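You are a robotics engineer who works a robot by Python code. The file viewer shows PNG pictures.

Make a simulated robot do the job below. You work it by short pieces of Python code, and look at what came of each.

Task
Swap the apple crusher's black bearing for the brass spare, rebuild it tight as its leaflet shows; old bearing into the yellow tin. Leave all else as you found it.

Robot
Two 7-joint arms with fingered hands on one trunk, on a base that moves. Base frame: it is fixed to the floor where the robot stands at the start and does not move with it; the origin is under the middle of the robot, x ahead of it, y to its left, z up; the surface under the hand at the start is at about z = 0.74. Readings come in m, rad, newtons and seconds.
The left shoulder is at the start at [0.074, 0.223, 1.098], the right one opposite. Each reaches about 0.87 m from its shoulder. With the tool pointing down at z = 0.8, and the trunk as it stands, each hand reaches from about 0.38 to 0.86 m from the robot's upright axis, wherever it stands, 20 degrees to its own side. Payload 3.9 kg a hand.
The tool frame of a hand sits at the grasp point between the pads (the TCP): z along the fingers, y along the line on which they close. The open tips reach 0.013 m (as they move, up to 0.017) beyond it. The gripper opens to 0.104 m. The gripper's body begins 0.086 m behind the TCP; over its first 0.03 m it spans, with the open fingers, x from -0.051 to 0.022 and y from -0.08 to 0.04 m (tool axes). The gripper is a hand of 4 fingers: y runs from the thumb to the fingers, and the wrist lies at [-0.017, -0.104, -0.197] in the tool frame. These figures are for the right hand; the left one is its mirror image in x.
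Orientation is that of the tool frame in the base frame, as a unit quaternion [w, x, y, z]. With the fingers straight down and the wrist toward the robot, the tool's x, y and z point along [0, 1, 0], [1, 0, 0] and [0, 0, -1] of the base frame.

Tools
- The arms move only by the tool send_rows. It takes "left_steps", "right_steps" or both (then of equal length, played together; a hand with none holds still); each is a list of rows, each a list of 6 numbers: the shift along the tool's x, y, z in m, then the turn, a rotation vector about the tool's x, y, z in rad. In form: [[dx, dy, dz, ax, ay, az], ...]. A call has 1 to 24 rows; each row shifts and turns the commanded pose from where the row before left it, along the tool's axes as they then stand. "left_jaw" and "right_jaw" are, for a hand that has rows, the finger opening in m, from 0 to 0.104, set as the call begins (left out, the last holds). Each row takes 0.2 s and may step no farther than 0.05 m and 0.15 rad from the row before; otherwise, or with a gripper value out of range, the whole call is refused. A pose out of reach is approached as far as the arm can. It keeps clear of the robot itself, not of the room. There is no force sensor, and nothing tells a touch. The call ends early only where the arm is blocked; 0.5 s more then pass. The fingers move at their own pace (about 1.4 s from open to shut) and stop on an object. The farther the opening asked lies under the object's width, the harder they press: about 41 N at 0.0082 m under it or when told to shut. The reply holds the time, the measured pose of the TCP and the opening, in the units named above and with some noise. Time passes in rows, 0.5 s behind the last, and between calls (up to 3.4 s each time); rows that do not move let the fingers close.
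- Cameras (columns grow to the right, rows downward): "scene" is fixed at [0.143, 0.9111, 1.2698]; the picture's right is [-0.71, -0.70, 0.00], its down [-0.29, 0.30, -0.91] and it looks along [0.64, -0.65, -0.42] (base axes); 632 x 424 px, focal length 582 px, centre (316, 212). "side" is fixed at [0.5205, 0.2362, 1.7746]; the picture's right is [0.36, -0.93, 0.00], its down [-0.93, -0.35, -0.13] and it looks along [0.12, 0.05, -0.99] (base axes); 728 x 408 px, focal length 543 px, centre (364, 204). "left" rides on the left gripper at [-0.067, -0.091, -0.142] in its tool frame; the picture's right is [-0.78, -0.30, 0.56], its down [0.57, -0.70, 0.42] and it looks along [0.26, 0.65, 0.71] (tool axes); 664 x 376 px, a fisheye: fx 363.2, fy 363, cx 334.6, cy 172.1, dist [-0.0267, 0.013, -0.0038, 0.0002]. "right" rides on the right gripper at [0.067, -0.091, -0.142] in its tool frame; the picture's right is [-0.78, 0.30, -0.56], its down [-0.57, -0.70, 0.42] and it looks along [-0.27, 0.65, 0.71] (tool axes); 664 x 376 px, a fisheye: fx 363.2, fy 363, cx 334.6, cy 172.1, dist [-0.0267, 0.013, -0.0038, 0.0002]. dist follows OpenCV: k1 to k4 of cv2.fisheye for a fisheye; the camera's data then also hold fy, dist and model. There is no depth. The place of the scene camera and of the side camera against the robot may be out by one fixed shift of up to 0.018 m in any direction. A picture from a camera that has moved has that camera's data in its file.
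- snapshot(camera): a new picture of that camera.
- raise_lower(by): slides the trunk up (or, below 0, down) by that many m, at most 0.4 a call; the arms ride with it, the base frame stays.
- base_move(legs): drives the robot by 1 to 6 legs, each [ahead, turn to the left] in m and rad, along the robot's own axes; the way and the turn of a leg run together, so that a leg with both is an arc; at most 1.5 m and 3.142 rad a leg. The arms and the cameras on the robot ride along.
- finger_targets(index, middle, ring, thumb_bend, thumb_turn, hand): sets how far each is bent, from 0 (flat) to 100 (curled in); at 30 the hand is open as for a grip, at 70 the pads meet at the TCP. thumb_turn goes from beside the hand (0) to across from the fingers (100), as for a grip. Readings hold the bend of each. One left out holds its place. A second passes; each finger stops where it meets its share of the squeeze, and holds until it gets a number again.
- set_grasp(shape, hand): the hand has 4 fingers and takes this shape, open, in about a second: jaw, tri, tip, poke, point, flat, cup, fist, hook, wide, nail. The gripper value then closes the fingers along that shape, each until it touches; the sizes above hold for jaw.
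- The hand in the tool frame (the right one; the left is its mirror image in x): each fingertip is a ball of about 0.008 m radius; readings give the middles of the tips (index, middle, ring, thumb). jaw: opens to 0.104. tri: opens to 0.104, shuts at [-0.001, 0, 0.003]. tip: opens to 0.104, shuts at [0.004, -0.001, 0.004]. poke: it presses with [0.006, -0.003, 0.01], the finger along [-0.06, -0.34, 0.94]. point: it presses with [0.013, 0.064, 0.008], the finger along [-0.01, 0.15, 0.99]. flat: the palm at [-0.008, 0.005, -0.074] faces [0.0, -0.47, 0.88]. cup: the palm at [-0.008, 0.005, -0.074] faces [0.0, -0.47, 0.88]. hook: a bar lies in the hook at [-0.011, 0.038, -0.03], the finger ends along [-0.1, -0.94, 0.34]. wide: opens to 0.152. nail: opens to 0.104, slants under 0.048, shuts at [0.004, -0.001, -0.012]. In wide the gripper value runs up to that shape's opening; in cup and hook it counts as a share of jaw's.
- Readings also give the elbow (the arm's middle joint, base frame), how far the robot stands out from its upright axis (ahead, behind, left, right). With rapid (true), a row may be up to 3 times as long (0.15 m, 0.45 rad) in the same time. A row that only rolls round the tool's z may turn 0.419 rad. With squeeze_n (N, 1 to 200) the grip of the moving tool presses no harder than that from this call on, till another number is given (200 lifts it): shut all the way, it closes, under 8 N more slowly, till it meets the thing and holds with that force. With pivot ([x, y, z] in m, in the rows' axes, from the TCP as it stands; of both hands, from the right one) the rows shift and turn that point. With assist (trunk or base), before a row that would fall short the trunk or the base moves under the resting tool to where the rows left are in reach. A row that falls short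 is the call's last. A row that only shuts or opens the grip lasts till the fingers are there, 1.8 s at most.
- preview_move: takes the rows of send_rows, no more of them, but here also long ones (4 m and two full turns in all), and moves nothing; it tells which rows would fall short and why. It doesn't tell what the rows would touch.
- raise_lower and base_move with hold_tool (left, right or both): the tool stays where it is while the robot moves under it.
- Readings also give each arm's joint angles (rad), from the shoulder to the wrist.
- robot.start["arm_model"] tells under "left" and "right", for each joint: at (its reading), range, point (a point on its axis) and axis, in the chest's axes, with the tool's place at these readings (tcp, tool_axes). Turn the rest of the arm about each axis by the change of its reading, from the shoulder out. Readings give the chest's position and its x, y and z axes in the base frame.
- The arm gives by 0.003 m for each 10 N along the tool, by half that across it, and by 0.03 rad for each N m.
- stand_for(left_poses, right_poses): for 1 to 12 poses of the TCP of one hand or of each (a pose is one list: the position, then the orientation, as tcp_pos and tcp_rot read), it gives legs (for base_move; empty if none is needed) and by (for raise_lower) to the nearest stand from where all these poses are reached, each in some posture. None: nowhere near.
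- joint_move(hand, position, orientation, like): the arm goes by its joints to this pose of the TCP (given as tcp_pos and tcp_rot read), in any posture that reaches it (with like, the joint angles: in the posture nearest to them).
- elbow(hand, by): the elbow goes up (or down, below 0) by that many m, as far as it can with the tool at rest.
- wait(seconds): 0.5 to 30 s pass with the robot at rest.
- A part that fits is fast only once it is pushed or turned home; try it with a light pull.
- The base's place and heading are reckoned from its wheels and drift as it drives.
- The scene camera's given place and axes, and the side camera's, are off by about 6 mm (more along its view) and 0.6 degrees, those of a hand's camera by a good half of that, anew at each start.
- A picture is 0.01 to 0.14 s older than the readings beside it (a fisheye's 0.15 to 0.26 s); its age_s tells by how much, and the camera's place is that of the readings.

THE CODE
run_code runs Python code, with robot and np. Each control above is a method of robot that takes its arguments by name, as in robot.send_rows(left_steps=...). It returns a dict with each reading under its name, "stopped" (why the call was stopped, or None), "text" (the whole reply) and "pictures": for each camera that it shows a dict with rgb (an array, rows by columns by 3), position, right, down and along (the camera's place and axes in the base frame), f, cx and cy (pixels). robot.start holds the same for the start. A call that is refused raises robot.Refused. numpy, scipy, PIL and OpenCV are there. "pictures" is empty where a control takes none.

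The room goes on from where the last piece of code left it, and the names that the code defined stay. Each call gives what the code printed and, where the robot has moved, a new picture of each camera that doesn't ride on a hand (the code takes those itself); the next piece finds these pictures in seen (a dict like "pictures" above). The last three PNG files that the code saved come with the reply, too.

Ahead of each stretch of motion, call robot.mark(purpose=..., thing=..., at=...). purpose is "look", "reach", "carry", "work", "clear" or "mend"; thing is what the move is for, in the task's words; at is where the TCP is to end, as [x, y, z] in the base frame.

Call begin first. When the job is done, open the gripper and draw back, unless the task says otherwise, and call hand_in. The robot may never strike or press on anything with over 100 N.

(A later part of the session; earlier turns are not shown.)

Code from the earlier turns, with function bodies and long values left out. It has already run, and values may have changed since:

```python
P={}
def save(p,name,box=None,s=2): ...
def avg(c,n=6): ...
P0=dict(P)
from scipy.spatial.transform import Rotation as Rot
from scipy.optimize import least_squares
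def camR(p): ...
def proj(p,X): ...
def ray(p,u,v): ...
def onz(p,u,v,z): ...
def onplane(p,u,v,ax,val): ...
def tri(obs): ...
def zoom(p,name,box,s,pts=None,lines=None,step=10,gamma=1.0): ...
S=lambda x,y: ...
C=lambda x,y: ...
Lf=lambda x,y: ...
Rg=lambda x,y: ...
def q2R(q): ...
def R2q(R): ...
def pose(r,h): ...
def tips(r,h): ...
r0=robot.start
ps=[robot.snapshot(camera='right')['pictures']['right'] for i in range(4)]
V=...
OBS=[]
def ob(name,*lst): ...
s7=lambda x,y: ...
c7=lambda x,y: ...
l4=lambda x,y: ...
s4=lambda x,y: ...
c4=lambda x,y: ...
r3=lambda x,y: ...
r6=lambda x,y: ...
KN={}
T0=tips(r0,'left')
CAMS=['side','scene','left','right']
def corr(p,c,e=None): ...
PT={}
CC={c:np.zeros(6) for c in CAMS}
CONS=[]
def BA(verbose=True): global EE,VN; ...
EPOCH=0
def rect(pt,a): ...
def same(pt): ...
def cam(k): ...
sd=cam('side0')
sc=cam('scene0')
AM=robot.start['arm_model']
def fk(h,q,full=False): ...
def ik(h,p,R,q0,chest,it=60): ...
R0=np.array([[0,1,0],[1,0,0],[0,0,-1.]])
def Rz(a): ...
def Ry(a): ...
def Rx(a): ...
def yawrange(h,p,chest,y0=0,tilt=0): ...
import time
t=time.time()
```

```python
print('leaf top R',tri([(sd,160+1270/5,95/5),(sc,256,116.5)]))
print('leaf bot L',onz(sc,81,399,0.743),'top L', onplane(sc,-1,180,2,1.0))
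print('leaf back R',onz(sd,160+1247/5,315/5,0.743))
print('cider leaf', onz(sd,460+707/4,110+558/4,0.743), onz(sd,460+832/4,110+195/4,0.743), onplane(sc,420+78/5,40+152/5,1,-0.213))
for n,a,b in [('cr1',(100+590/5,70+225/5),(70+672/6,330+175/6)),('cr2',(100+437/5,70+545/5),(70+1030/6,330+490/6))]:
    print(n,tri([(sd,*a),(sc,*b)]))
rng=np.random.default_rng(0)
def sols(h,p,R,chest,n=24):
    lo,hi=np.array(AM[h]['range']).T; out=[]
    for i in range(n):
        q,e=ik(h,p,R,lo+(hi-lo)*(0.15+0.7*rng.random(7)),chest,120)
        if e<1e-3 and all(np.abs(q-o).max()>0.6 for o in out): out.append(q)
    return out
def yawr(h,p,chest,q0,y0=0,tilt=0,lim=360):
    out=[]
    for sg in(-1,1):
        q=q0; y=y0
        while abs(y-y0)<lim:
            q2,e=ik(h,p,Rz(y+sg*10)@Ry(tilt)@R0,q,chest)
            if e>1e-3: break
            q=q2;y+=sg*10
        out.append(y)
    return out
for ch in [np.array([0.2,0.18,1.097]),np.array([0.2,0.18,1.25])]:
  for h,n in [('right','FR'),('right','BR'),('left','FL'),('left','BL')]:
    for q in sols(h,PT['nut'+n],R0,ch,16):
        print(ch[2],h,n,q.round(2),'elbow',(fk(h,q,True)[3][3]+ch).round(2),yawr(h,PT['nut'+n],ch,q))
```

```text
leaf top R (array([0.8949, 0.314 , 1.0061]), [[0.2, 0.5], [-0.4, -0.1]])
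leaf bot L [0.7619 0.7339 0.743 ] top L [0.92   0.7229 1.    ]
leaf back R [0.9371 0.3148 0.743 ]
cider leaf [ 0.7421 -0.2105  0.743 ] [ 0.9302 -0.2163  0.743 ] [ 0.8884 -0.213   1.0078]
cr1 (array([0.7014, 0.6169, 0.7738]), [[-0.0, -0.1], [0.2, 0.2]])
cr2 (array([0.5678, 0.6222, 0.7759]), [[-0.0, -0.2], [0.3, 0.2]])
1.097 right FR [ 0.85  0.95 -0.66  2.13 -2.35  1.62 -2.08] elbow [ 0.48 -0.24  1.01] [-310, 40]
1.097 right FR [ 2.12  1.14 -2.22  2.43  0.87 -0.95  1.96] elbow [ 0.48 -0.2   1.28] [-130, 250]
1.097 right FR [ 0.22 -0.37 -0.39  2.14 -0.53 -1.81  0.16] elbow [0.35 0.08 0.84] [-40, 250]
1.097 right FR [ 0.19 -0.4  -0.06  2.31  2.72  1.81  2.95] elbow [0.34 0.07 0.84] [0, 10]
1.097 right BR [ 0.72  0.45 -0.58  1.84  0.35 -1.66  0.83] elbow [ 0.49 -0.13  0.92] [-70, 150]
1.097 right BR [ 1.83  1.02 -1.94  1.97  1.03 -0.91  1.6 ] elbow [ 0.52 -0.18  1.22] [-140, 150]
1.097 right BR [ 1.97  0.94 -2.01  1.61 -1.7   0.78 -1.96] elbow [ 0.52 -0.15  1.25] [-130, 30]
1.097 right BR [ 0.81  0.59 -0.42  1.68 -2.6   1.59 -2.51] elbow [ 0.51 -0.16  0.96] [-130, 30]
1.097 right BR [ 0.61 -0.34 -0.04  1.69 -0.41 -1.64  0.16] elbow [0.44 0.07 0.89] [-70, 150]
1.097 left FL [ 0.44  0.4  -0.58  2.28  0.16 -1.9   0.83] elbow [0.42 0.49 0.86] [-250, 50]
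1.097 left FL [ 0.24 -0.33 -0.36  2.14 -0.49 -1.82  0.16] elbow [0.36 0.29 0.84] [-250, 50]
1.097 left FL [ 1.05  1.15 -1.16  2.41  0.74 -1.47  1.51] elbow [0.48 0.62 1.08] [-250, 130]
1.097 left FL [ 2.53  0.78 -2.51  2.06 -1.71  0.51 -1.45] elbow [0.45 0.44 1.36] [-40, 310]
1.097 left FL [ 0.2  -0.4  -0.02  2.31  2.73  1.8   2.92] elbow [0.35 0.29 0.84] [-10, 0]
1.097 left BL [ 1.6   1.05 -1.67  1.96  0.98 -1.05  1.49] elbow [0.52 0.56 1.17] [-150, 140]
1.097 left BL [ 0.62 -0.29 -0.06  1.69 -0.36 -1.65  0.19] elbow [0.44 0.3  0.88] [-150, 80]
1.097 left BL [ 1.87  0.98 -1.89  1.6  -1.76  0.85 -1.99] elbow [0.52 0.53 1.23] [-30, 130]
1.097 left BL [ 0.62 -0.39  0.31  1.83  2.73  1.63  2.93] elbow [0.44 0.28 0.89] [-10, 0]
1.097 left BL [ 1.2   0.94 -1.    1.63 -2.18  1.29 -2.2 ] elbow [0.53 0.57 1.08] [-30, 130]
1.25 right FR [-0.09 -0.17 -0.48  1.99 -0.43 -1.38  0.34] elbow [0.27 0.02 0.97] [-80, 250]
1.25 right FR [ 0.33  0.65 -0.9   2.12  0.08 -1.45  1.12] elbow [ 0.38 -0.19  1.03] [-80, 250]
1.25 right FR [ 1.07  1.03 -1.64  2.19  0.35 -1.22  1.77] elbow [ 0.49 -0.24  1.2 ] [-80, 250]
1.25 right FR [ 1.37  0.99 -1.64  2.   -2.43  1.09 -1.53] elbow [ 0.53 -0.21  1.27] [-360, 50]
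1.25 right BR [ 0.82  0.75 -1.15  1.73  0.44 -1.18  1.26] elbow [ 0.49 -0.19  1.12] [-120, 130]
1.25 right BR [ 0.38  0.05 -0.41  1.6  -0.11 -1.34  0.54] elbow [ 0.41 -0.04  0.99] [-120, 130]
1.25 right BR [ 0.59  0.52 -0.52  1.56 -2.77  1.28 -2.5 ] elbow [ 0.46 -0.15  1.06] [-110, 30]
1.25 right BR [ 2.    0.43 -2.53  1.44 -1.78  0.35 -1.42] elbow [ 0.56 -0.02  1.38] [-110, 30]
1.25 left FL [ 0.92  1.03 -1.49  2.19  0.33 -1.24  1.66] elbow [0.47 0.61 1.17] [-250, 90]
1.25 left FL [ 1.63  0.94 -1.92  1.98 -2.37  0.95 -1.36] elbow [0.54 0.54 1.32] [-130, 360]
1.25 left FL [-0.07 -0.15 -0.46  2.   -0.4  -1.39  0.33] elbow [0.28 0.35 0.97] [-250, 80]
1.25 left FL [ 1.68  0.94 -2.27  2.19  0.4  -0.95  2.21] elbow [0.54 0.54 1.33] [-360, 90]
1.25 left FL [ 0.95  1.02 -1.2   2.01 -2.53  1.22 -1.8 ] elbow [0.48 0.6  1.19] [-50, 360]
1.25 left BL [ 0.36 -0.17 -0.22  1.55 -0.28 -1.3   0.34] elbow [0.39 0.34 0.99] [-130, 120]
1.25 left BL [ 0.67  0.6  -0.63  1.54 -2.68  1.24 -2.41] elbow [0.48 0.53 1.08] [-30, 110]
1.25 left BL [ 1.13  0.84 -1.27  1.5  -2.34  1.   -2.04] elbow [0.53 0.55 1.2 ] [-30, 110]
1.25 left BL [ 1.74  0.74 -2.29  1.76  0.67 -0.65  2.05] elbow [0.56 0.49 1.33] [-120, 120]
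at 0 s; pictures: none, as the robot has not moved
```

```python
def track(h,poses,q0,ch):
    q=np.array(q0); out=[]
    for p,R in poses:
        q,e=ik(h,p,R,q,ch,100); out.append((q,e))
    return out
qn=np.array([0.5,0.7,-0.95,2.0,0.2,-1.3,1.15])
for ch in [np.array([bx,0.18,cz]) for bx in(0.14,0.18,0.22) for cz in(1.18,1.25,1.32)]:
    ps=[([.759,.122,.975],Rz(90)@R0),([.759,.122,1.06],Rz(90)@R0),([.525,.122,1.06],Rz(90)@R0),([.525,.122,.85],Rz(90)@R0),([.49,-.2,.755],Rz(-20)@R0),([.84,-.14,.79],R0)]
    o=track('right',ps,qn,ch)
    yr=[]
    for n in('FR','BR','BL'):
        q,e=ik('right',PT['nut'+n],R0,qn,ch,150); yr.append(yawr('right',PT['nut'+n],ch,q) if e<1e-3 else None)
    print(ch,[round(e,3) for q,e in o],yr)
    if abs(ch[0]-.18)<1e-6 and ch[2]==1.25:
        for q,e in o: print('    ',q.round(2),(fk('right',q,True)[3][3]+ch).round(2))
```

```text
[0.14 0.18 1.18] [np.float64(0.0), np.float64(0.0), np.float64(0.0), np.float64(0.0), np.float64(0.0), np.float64(0.0)] [[-90, 230], [-90, 100], [-40, 80]]
[0.14 0.18 1.25] [np.float64(0.0), np.float64(0.0), np.float64(0.0), np.float64(0.0), np.float64(0.0), np.float64(0.0)] [[-90, 230], [-80, 90], [-40, 70]]
[0.14 0.18 1.32] [np.float64(0.0), np.float64(0.0), np.float64(0.0), np.float64(0.0), np.float64(0.0), np.float64(0.0)] [[-150, 220], [-70, 80], [-20, 60]]
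[0.18 0.18 1.18] [np.float64(0.0), np.float64(0.0), np.float64(0.011), np.float64(0.0), np.float64(0.0), np.float64(0.0)] [[-80, 250], [-120, 130], [-60, 100]]
[0.18 0.18 1.25] [np.float64(0.0), np.float64(0.0), np.float64(0.012), np.float64(0.0), np.float64(0.0), np.float64(0.0)] [[-80, 240], [-110, 120], [-50, 90]]
     [ 1.03  0.85 -0.97  1.63  1.73 -1.13 -0.75] [ 0.5  -0.2   1.18]
     [ 1.13  0.9  -0.89  1.67  1.81 -1.24 -0.66] [ 0.5  -0.2   1.22]
     [ 0.29  0.3  -0.28  2.51  1.16 -2.01 -0.33] [ 0.37 -0.11  0.99]
     [-0.11  0.45 -0.54  2.27  0.82 -1.48 -0.8 ] [ 0.24 -0.15  0.98]
     [-0.69 -0.08  0.11  2.14  0.06 -0.85  0.03] [ 0.09 -0.01  1.01]
     [ 0.39  0.19  0.05  1.23  0.18 -0.97  0.  ] [ 0.39 -0.09  1.  ]
[0.18 0.18 1.32] [np.float64(0.0), np.float64(0.0), np.float64(0.0), np.float64(0.0), np.float64(0.0), np.float64(0.0)] [[-100, 240], [-90, 100], [-40, 80]]
[0.22 0.18 1.18] [np.float64(0.0), np.float64(0.0), np.float64(0.043), np.float64(0.0), np.float64(0.0), np.float64(0.0)] [[-80, 260], [-110, 220], [-80, 120]]
[0.22 0.18 1.25] [np.float64(0.0), np.float64(0.0), np.float64(0.044), np.float64(0.0), np.float64(0.0), np.float64(0.0)] [[-80, 250], [-140, 150], [-70, 110]]
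[0.22 0.18 1.32] [np.float64(0.0), np.float64(0.0), np.float64(0.026), np.float64(0.0), np.float64(0.0), np.float64(0.0)] [[-100, 250], [-120, 130], [-60, 100]]
at 0 s; pictures: none, as the robot has not moved
```

```python
def sim(legs):
    x=y=th=0
    for s,a in legs:
        if abs(a)<1e-9: x+=s*np.cos(th); y+=s*np.sin(th)
        else: x+=s/a*(np.sin(th+a)-np.sin(th)); y+=-s/a*(np.cos(th+a)-np.cos(th))
        th+=a
    return np.array([x,y,th])
mk=lambda v:[[0.04,float(v[0])],[float(v[1]),0.0],[0.04,float(-v[0]-0.024)]]
v=least_squares(lambda v:sim(mk(v))[:2]-[0.18,0.19],[.9,.17]).x; print(mk(v))
robot.mark(purpose='reach',thing='apple crusher',at=[0.68,0.12,1.22])
r=robot.raise_lower(by=0.18); print(r['text'])
r=robot.base_move(legs=mk(v)); print(r['text'])
for c in('left','right'): P[c]=avg(c,4)
save(P['left'],'a.png',None,2); save(P['right'],'b.png',None,2)
```

```text
[[0.04, 0.9487117335141265], [0.19104998255900907, 0.0], [0.04, -0.9727117335141265]]
time_s: 2.5
left_tcp_pos: [0.4274, 0.3727, 1.2033]
left_tcp_rot: [0.001, 0.707, 0.707, 0.0]
left_opening: 0.1037
left_shape: jaw
left_bend: [30.0, 30.0, 30.0, 30.0, 98.0]
left_fingertips: [[-0.012, 0.0593, 0.003], [0.0113, 0.0606, 0.004], [0.0353, 0.06, -0.0002], [-0.0001, -0.0603, 0.0011]]
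left_joint angles: [0.185, 0.833, 0.501, 2.442, 1.03, -2.004, 0.436]
left_elbow: [0.1449, 0.4443, 1.1023]
right_tcp_pos: [0.5017, -0.0555, 1.2249]
right_tcp_rot: [0.001, 0.707, 0.707, 0.0]
right_opening: 0.1035
right_shape: jaw
right_bend: [30.0, 30.0, 30.0, 30.0, 98.0]
right_fingertips: [[0.0119, 0.0582, 0.0025], [-0.0111, 0.0604, 0.004], [-0.0352, 0.0596, 0.0001], [-0.0002, -0.0594, 0.0011]]
right_joint angles: [1.4, 1.031, -0.815, 1.951, -1.948, 1.682, -2.023]
right_elbow: [0.3192, -0.3918, 1.3267]
trunk travel left (down, up): [-0.73, 0.21]
robot x, y, heading: [0.0009, -0.0056, -0.003]
stands out: [0.58, 0.235, 0.522, 0.464]
chest position: [-0.001, -0.0005, 1.2767]
chest axes: [[1.0, 0.0, 0.0004], [0.0, 1.0, 0.0001], [-0.0004, -0.0001, 1.0]]
time_s: 9.4
left_tcp_pos: [0.6206, 0.552, 1.2022]
left_tcp_rot: [0.0, 0.719, 0.695, 0.0]
left_opening: 0.1037
left_shape: jaw
left_bend: [30.0, 30.0, 30.0, 30.0, 98.0]
left_fingertips: [[-0.012, 0.0593, 0.003], [0.0113, 0.0606, 0.004], [0.0353, 0.06, -0.0002], [-0.0001, -0.0603, 0.0011]]
left_joint angles: [0.188, 0.834, 0.501, 2.44, 1.031, -2.005, 0.438]
left_elbow: [0.3361, 0.6342, 1.1036]
right_tcp_pos: [0.6795, 0.1207, 1.2245]
right_tcp_rot: [-0.001, 0.719, 0.695, 0.0]
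right_opening: 0.1036
right_shape: jaw
right_bend: [30.0, 30.0, 30.0, 30.0, 98.0]
right_fingertips: [[0.0119, 0.0582, 0.0025], [-0.0111, 0.0604, 0.004], [-0.0352, 0.0596, 0.0001], [-0.0002, -0.0594, 0.0011]]
right_joint angles: [1.403, 1.033, -0.813, 1.95, -1.943, 1.684, -2.025]
right_elbow: [0.4871, -0.2089, 1.3277]
trunk travel left (down, up): [-0.729, 0.211]
robot x, y, heading: [0.18, 0.1936, -0.033]
stands out: [0.58, 0.239, 0.522, 0.465]
chest position: [0.1802, 0.194, 1.2773]
chest axes: [[0.9995, -0.033, -0.0003], [0.033, 0.9995, 0.0004], [0.0002, -0.0004, 1.0]]
at 9 s; pictures: scene, side, a.png, b.png
```

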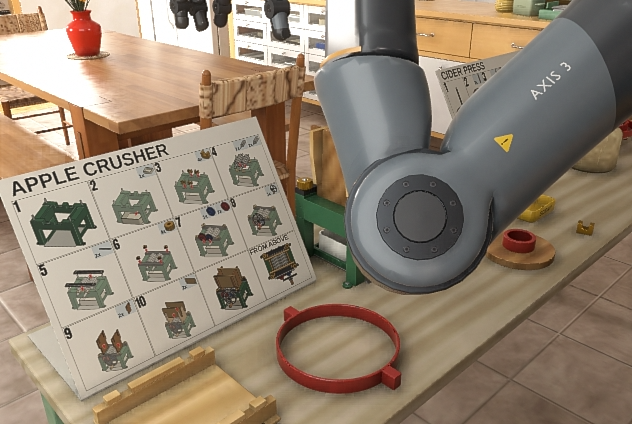

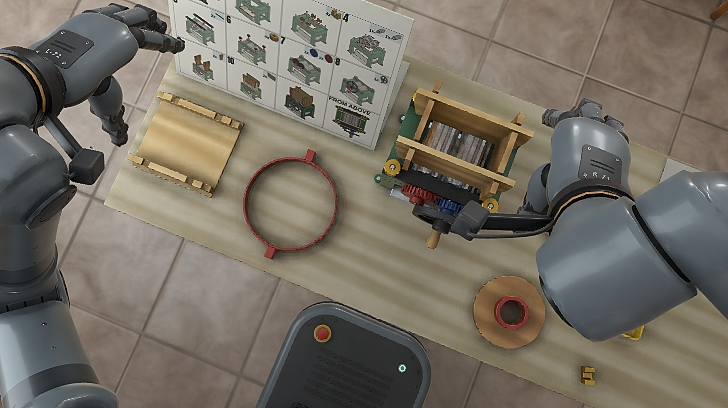

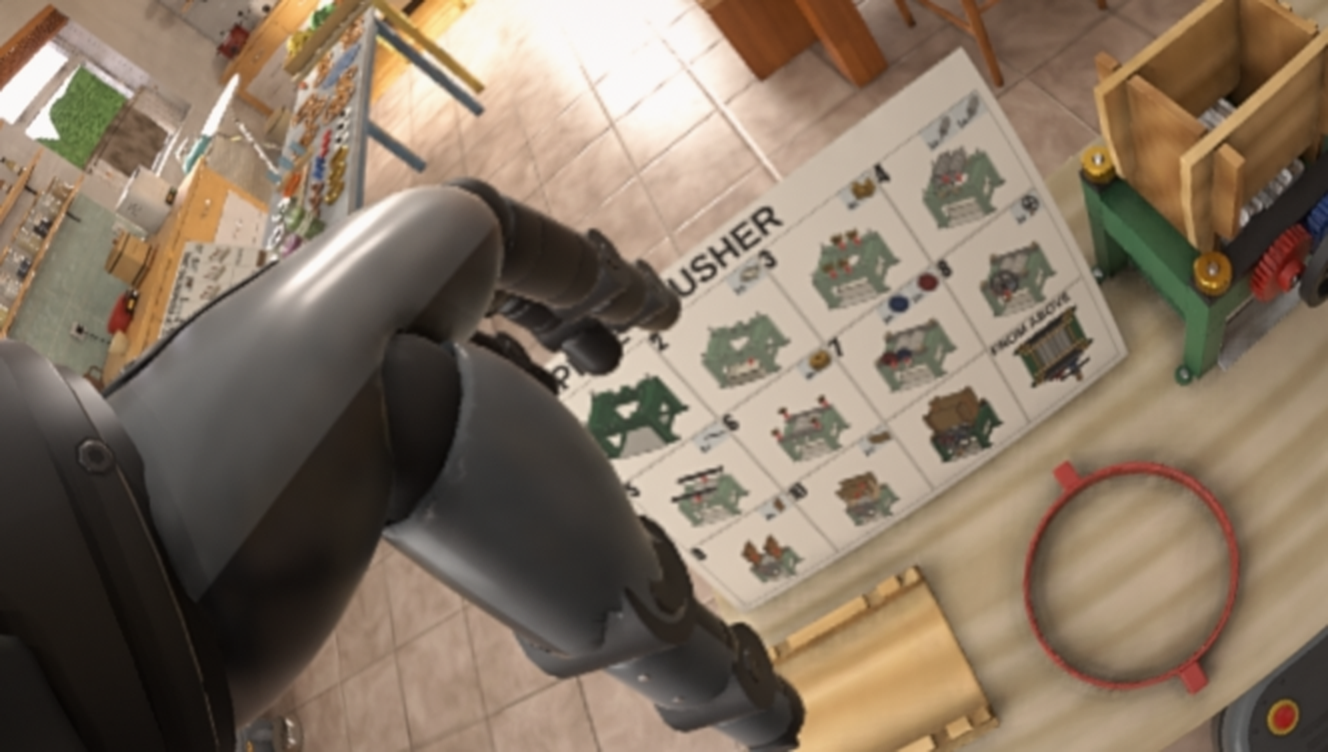

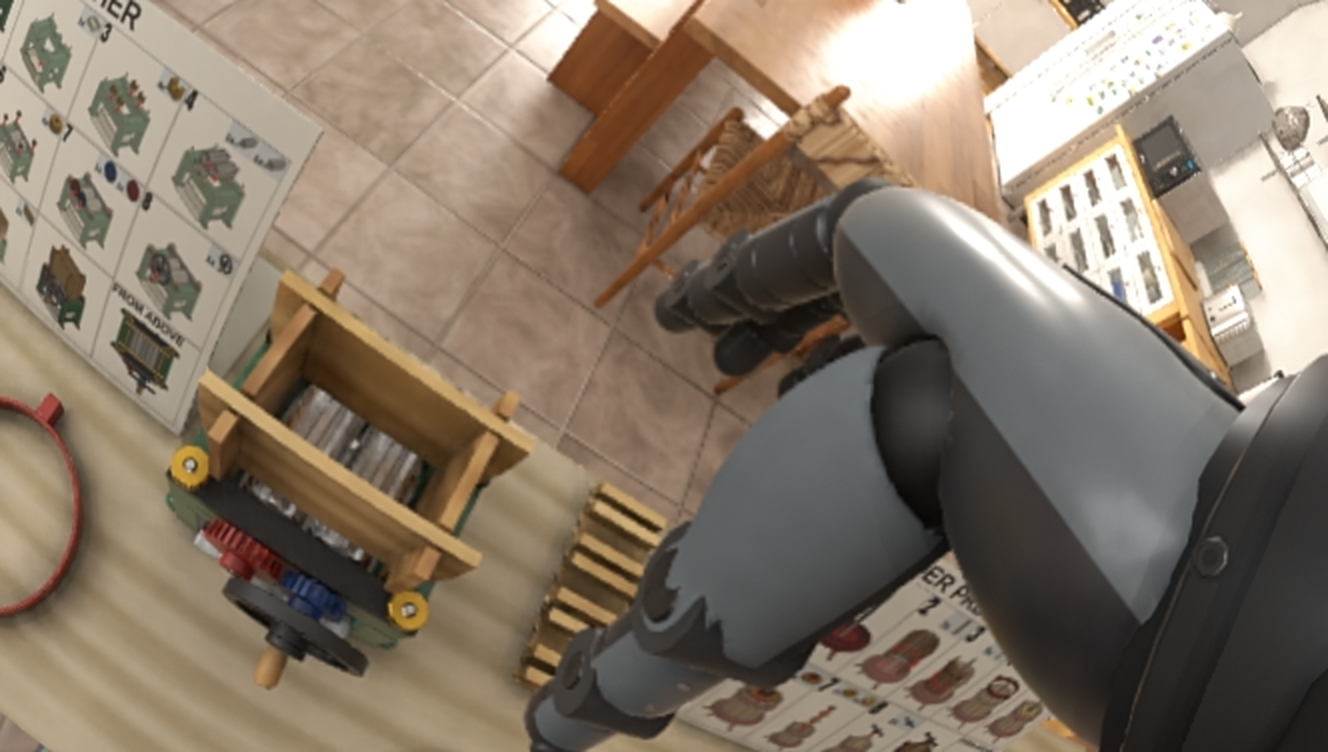

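```python
EPOCH=1
V['left1']=('left',P['left'],1); V['right1']=('right',P['right'],1)
zoom(cam('left1'),'a.png',(460,0,664,200),6.5,pts=list(PT.values()))
zoom(cam('right1'),'b.png',(70,120,280,350),6,pts=list(PT.values()))
zoom(avg('side',4),'c.png',(560,345,620,400),14)
```

```text
at 9 s; pictures: a.png, b.png, c.png
```

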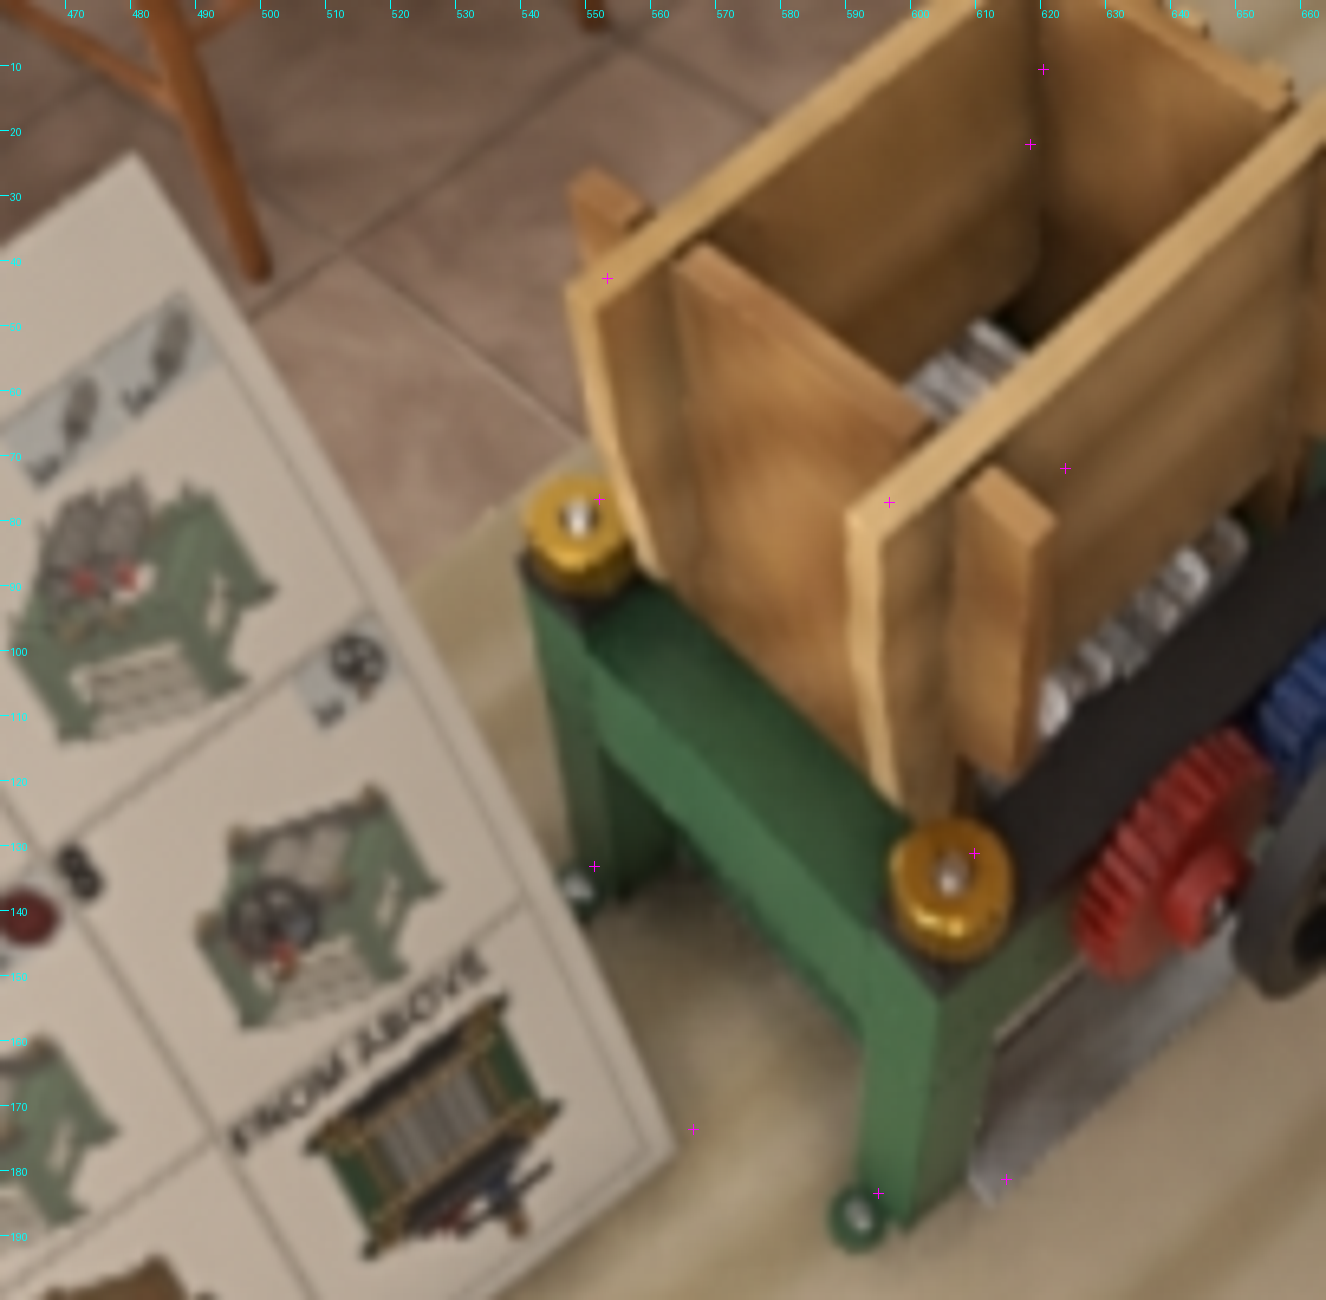

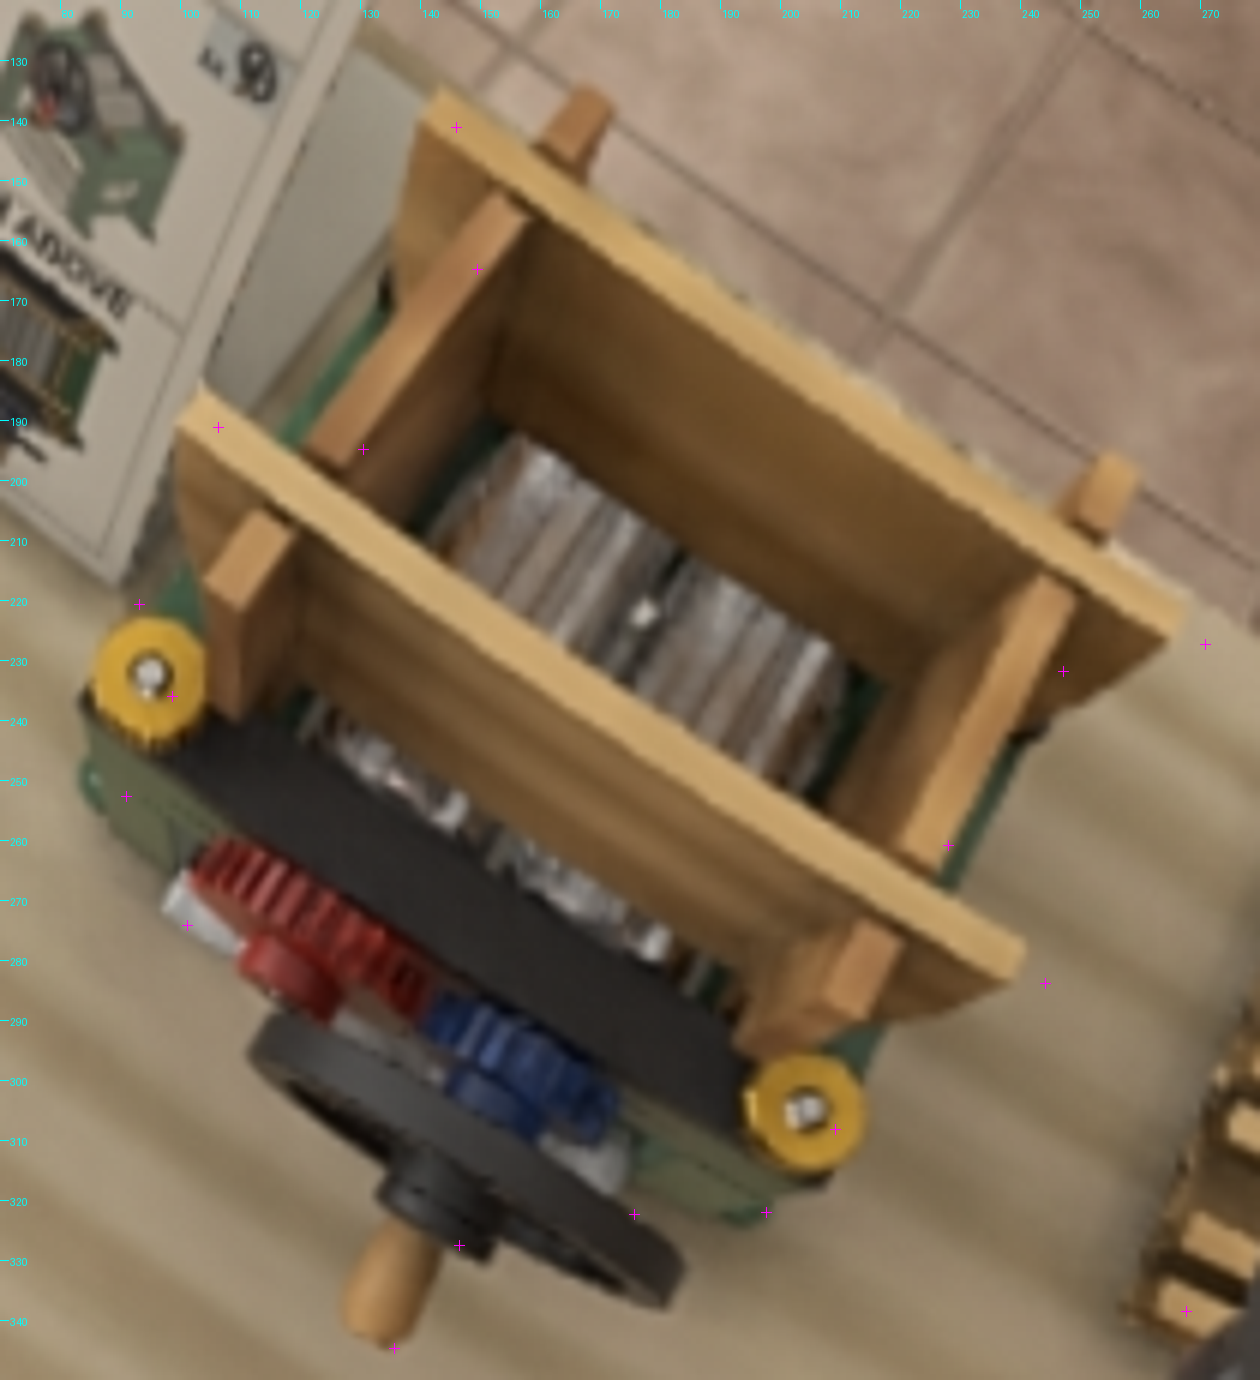

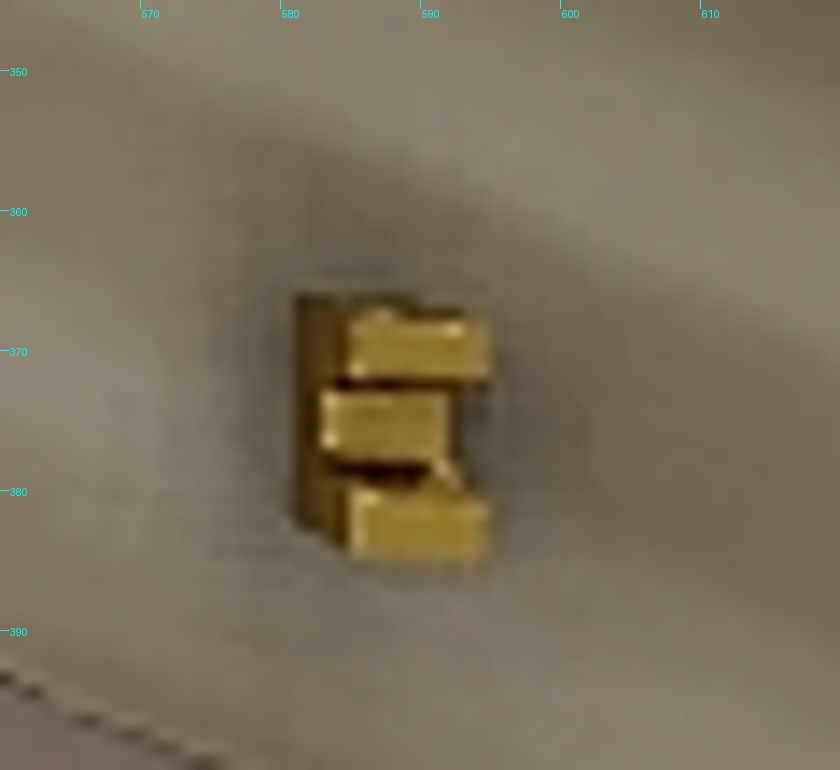

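```python
a=lambda x,y:('left1',460+x/6.5,y/6.5); b=lambda x,y:('right1',70+x/6,120+y/6)
ob('nutBL',a(579,521)); ob('nutFL',a(952,879),b(150,677)); ob('nutFR',b(805,1110)); ob('boltFL',a(858,1217)); ob('boltBL',a(578,889))
ob('bbL',a(583,299),b(432,105)); ob('fbL',a(866,527),b(192,408)); ob('bbR',b(1177,621)); ob('fbR',b(1018,963)); ob('leafR',a(678,1153),b(118,586))
ob('plateL',a(992,1208),b(163,908)); ob('rack0L',b(1165,1297)); ob('leafT',a(135,151),('side0',414,19),('scene0',256,116.5),('right1',161.5,65))
ob('lugB',('left1',530,234,1),('right1',27,199.5,1)); ob('lugF',('left1',597,344,1))
ob('sFL',a(1043,530),b(225,597),('side0',365+304/7,70+628/7),('scene0',285+585/7,100+292/7))
ob('sFR',b(845,1008),('side0',365+897/7,70+858/7),('scene0',285+942/7,100+172/7))
ob('sBL',a(585,176),b(597,92),('side0',365+521/7,70+78/7),('scene0',285+192/7,100+178/7))
ob('sBR',b(1121,461),('side0',365+1104/7,70+302/7),('scene0',285+553/7,100+73/7))
for k in('ti','tm','tr'): PT.pop(k,None)
OBS[:]=[o for o in OBS if o[0] not in KN]; KN.clear()
BA()
```

```text
cost 38.85060911301005 e [0.0004 0.008  0.0017]
side [-0.0162  0.0001  0.0058 -0.0005 -0.0068  0.004 ]
scene [-0.0069  0.0027 -0.0278 -0.0043 -0.0099  0.0018]
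left [ 0.0003  0.0001 -0.0006 -0.0014 -0.0046 -0.0012]
right [ 0.0006 -0.0001  0.0012 -0.0069  0.0008  0.001 ]
[('rack0L', 'scene0', array([2. , 0.1])), ('lugB', 'left1', array([-0.2, -1.3])), ('lugF', 'left1', array([2.8, 0.4]))]
bbL [0.7982 0.2793 0.9911]
bbR [0.794 0.098 0.991]
boltBL [0.8226 0.2951 0.7484]
boltBR [0.8175 0.0822 0.7485]
boltFL [0.6949 0.2981 0.7485]
boltFR [0.6897 0.0852 0.7485]
fbL [0.7189 0.2808 0.991 ]
fbR [0.7144 0.0992 0.991 ]
handle [0.6008 0.1664 0.8166]
hubD [ 0.5454 -0.0118  0.7792]
hubW [0.6282 0.166  0.8653]
leafR [0.7436 0.3255 0.7461]
leafT [0.8922 0.3209 1.0066]
lugB [0.6986 0.4341 0.7619]
lugF [0.4804 0.4361 0.7618]
nutBL [0.8221 0.2744 0.8947]
nutBR [0.8183 0.103  0.8948]
nutFL [0.6944 0.2772 0.8947]
nutFR [0.6906 0.1059 0.8947]
plateL [0.6744 0.2658 0.7433]
plateR [0.671  0.1182 0.7434]
rack0L [ 0.7148 -0.0334  0.7729]
rack0R [ 0.7126 -0.1101  0.773 ]
rack7L [ 0.9153 -0.0378  0.7729]
rack7R [ 0.9125 -0.115   0.7729]
sBL [0.822  0.2537 0.9914]
sBR [0.8181 0.1229 0.9925]
sFL [0.6938 0.2558 0.9912]
sFR [0.6907 0.1247 0.9918]
at 9 s; pictures: none, as the robot has not moved
```

```python
C0=np.array([0.7564,0.1901,0]); YAW=-1.28
def W(x,y,z): return C0+Rz(YAW)@np.array([x,y,z],float)
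def Lc(p): return (np.asarray(p)-C0)@Rz(YAW)
def RT(yaw=0): return Rz(YAW+yaw)@R0
LAST=r
CMD={h:list(pose(r,h)) for h in('left','right')}
def rv(Ra,Rb): return Rot.from_matrix(Ra.T@Rb).as_rotvec()
def yawof(R): return np.degrees(np.arctan2(R[1,1],R[0,1]))-YAW
def st(r=None,hs=('left','right')):
    r=r or LAST
    if r.get('stopped'): print('STOPPED:',r['stopped'])
    for h in hs:
        p,R=pose(r,h)
        print(f"t={r['time_s']} {h} L={Lc(p)} yaw={yawof(R):.1f} err(mm,L)={((p-CMD[h][0])@Rz(YAW)*1000).round(1)} rot(deg)={np.degrees(CMD[h][1]@rv(CMD[h][1],R)).round(1)} op={r[h+'_opening']} bend={r[h+'_bend']} q={np.round(r[h+'_joint angles'],2)}")
def tl(h,r=None): return Lc(tips(r or LAST,h))
def seg(a,b,n):
    w=rv(a[1],b[1]); return [(a[0]+(b[0]-a[0])*k/n,a[1]@Rot.from_rotvec(w*k/n).as_matrix()) for k in range(1,n+1)]
def plan(wps):
    # wps: list of dict(left=(p,R),right=(p,R),v=step,w=turn,n=rows)
    hs=[h for h in('left','right') if any(h in w for w in wps)]
    cur={h:tuple(CMD[h]) for h in hs}; out={h:[] for h in hs}
    for w in wps:
        tg={h:((np.array(w[h][0],float),cur[h][1] if w[h][1] is None else w[h][1]) if h in w else cur[h]) for h in hs}
        n=max([w.get('n',1)]+[int(np.ceil(max(np.linalg.norm(tg[h][0]-cur[h][0])/w.get('v',0.04),np.linalg.norm(rv(cur[h][1],tg[h][1]))/w.get('w',0.145))-1e-6)) for h in hs])
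        for h in hs: out[h]+=seg(cur[h],tg[h],n)
        cur=tg
    return out
def torows(h,ps):
    rows=[]; p,R=CMD[h]
    for p2,R2 in ps:
        rows.append([float(x) for x in np.r_[R.T@(p2-p),rv(R,R2)].round(7)]); p,R=p2,R2
    return rows
def pv(wps):
    o=plan(wps); r=robot.preview_move(**{h+'_steps':torows(h,o[h]) for h in o}); print(len(list(o.values())[0]),r['text'])
LOG=[]
def go(wps,show=True,**kw):
    global LAST
    o=plan(wps); n=len(list(o.values())[0]); nc=int(np.ceil(n/24)); k=0
    for c in range(nc):
        m=int(np.ceil((n-k)/(nc-c)))
        r=robot.send_rows(**{h+'_steps':torows(h,o[h][k:k+m]) for h in o},**(kw if c==0 else {})); LAST=r; k+=m
        for h in o: CMD[h]=list(o[h][k-1])
        LOG.append((r['time_s'],{h:(CMD[h][0].copy(),CMD[h][1].copy(),*pose(r,h)) for h in CMD}))
        if r['stopped']:
            print(r['text'][:700]); st(r,list(o)); raise RuntimeError('stopped: '+str(r['stopped']))
    if show: st(r,list(o))
    return r
def sync(h,g=1.0):
    p,R=pose(LAST,h); CMD[h]=[CMD[h][0]+g*(p-CMD[h][0]),CMD[h][1]@Rot.from_rotvec(g*rv(CMD[h][1],R)).as_matrix()]
ch=np.array(r['chest position']); CR=np.array(r['chest axes']).T
def ikw(h,p,R,q0,it=120): return ik(h,CR.T@(np.array(p)-ch),CR.T@R,q0,np.zeros(3),it)
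for z in(1.15,1.1,0.975):
    q,e=ikw('right',W(-.0115,-.0655,z),RT(90),[1.03,.85,-.97,1.63,1.73,-1.13,-.75]); print(z,q,e)
pv([dict(left=(W(-.0115,.0655+.03,1.12),RT(-90)))])
```

```text
1.15 [ 1.2149  0.9312 -0.8385  1.7178  1.8694 -1.3184 -0.5852] 6.218756387311004e-06
1.1 [ 1.1411  0.9198 -0.8828  1.7332  1.8143 -1.247  -0.6221] 5.196993117425905e-06
0.975 [ 0.987   0.8403 -0.9991  1.6639  1.686  -1.0846 -0.7432] 3.6260394075213784e-06
11 every row is in reach
left fingertips at the last pose, as now bent (base frame): [[0.734, 0.227, 1.118], [0.757, 0.226, 1.117], [0.781, 0.225, 1.121], [0.749, 0.346, 1.12]]
at 9 s; pictures: scene, side
```

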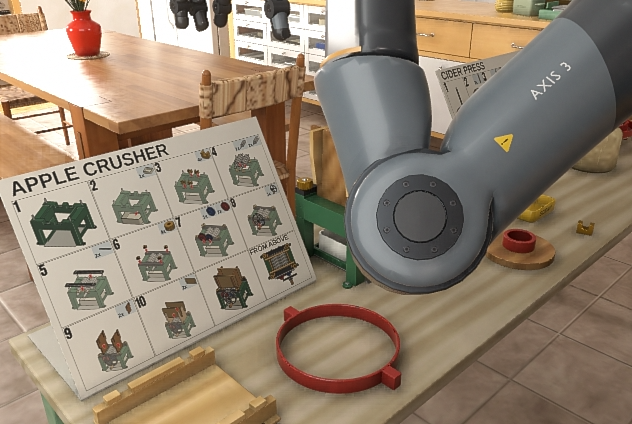

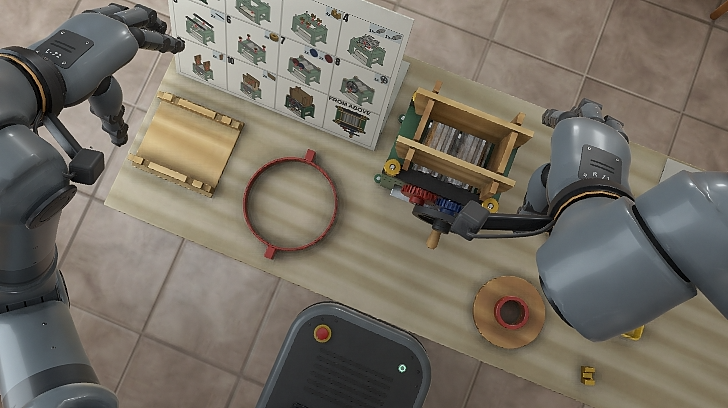

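```python
p=W(-.0115,-.085,1.14); R=RT(90)
robot.mark(purpose='reach',thing='hopper',at=[float(x) for x in W(-.0115,-.0655,.975)])
r=robot.joint_move(hand='right',position=[float(x) for x in p],orientation=R2q(R),like=[1.2,0.93,-0.85,1.72,1.87,-1.32,-0.59]); LAST=r
CMD['right']=[p,R]; st()
P['right']=avg('right',4); V['right2']=('right',P['right'],1)
zoom(cam('right2'),'a.png',(0,0,664,376),2,pts=list(PT.values()),step=50)
```

```text
t=15.6 left L=[-0.1429  0.3583  1.2026] yaw=-0.7 err(mm,L)=[ 0.9 -0.5  0.4] rot(deg)=[0. 0. 0.] op=0.1037 bend=[30.0, 30.0, 30.0, 30.0, 98.0] q=[ 0.18  0.83  0.5   2.44  1.02 -2.    0.43]
t=15.6 right L=[-0.01   -0.0852  1.1397] yaw=89.9 err(mm,L)=[ 1.5 -0.2 -0.3] rot(deg)=[ 0.1 -0.1 -0.1] op=0.1037 bend=[30.0, 30.0, 30.0, 30.0, 98.0] q=[ 1.13  0.94 -0.78  1.73  1.84 -1.35 -0.62]
at 16 s; pictures: scene, side, a.png
```

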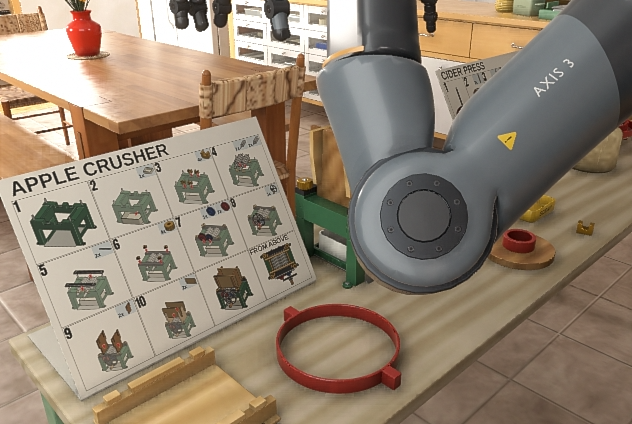

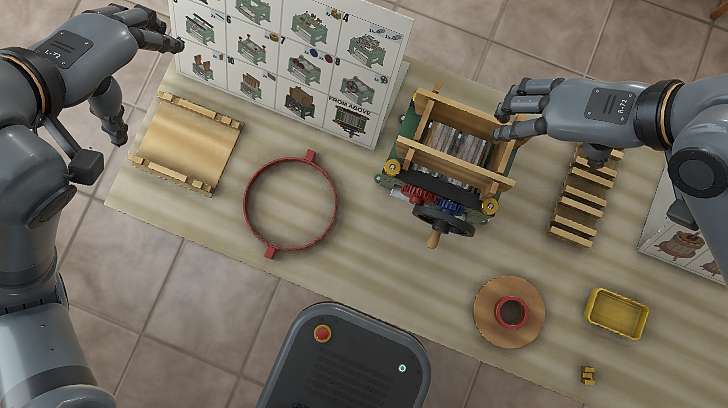

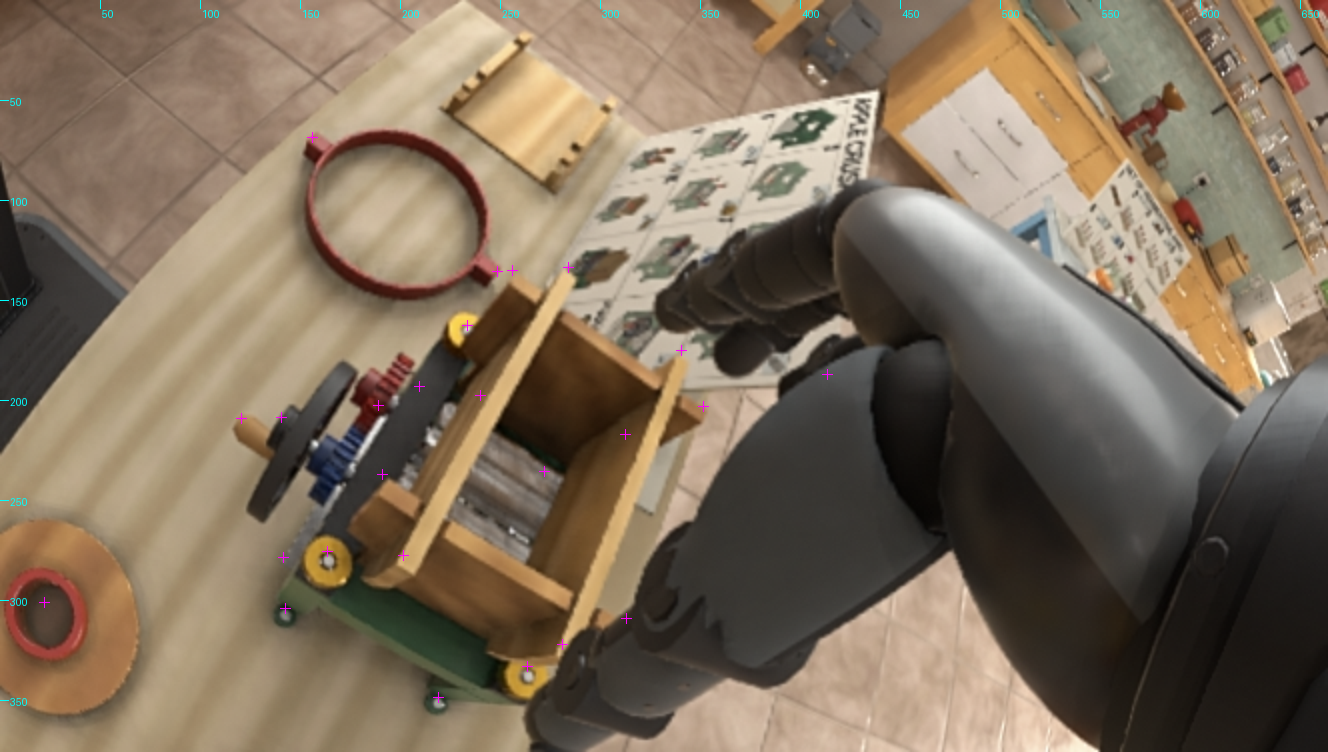

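```python
robot.mark(purpose='reach',thing='hopper',at=[float(x) for x in W(-.0115,.0655,.975)])
r=go([dict(left=(W(-.0115,.09,1.09),RT(-90)),right=(W(-.0115,-.08,1.09),RT(90)))],left_jaw=0.032,right_jaw=0.032)
print(r['left_fingertips'],r['right_fingertips'])
for c in('left','right'): P[c]=avg(c,4)
V['left3']=('left',P['left'],1); V['right3']=('right',P['right'],1)
zoom(cam('right2'),'a.png',(100,120,330,370),5,pts=list(PT.values()))
zoom(cam('right3'),'b.png',(80,90,340,376),4.5,pts=list(PT.values()))
zoom(cam('left3'),'c.png',(330,90,590,376),4.5,pts=list(PT.values()))
```

```text
t=18.4 left L=[-0.0123  0.0918  1.0914] yaw=-90.2 err(mm,L)=[-0.8  1.8  1.4] rot(deg)=[ 0.1  0.1 -0.2] op=0.0321 bend=[58.0, 58.0, 58.0, 58.0, 100.0] q=[ 0.79  0.68 -0.39  1.75  1.5  -1.63 -0.66]
t=18.4 right L=[-0.012  -0.0789  1.0899] yaw=89.9 err(mm,L)=[-0.5  1.1 -0.1] rot(deg)=[ 0.1 -0.2 -0.1] op=0.0316 bend=[58.0, 58.0, 58.0, 59.0, 100.0] q=[ 1.08  0.92 -0.83  1.74  1.79 -1.27 -0.65]
[[-0.0095, 0.0231, 0.0037], [0.0113, 0.024, 0.0039], [0.0322, 0.0244, -0.0002], [-0.0001, -0.0251, 0.0026]] [[0.0086, 0.0232, 0.0041], [-0.0108, 0.024, 0.004], [-0.0323, 0.0236, -0.0006], [0.0001, -0.0248, 0.0022]]
at 18 s; pictures: scene, side, a.png, b.png, c.png
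```

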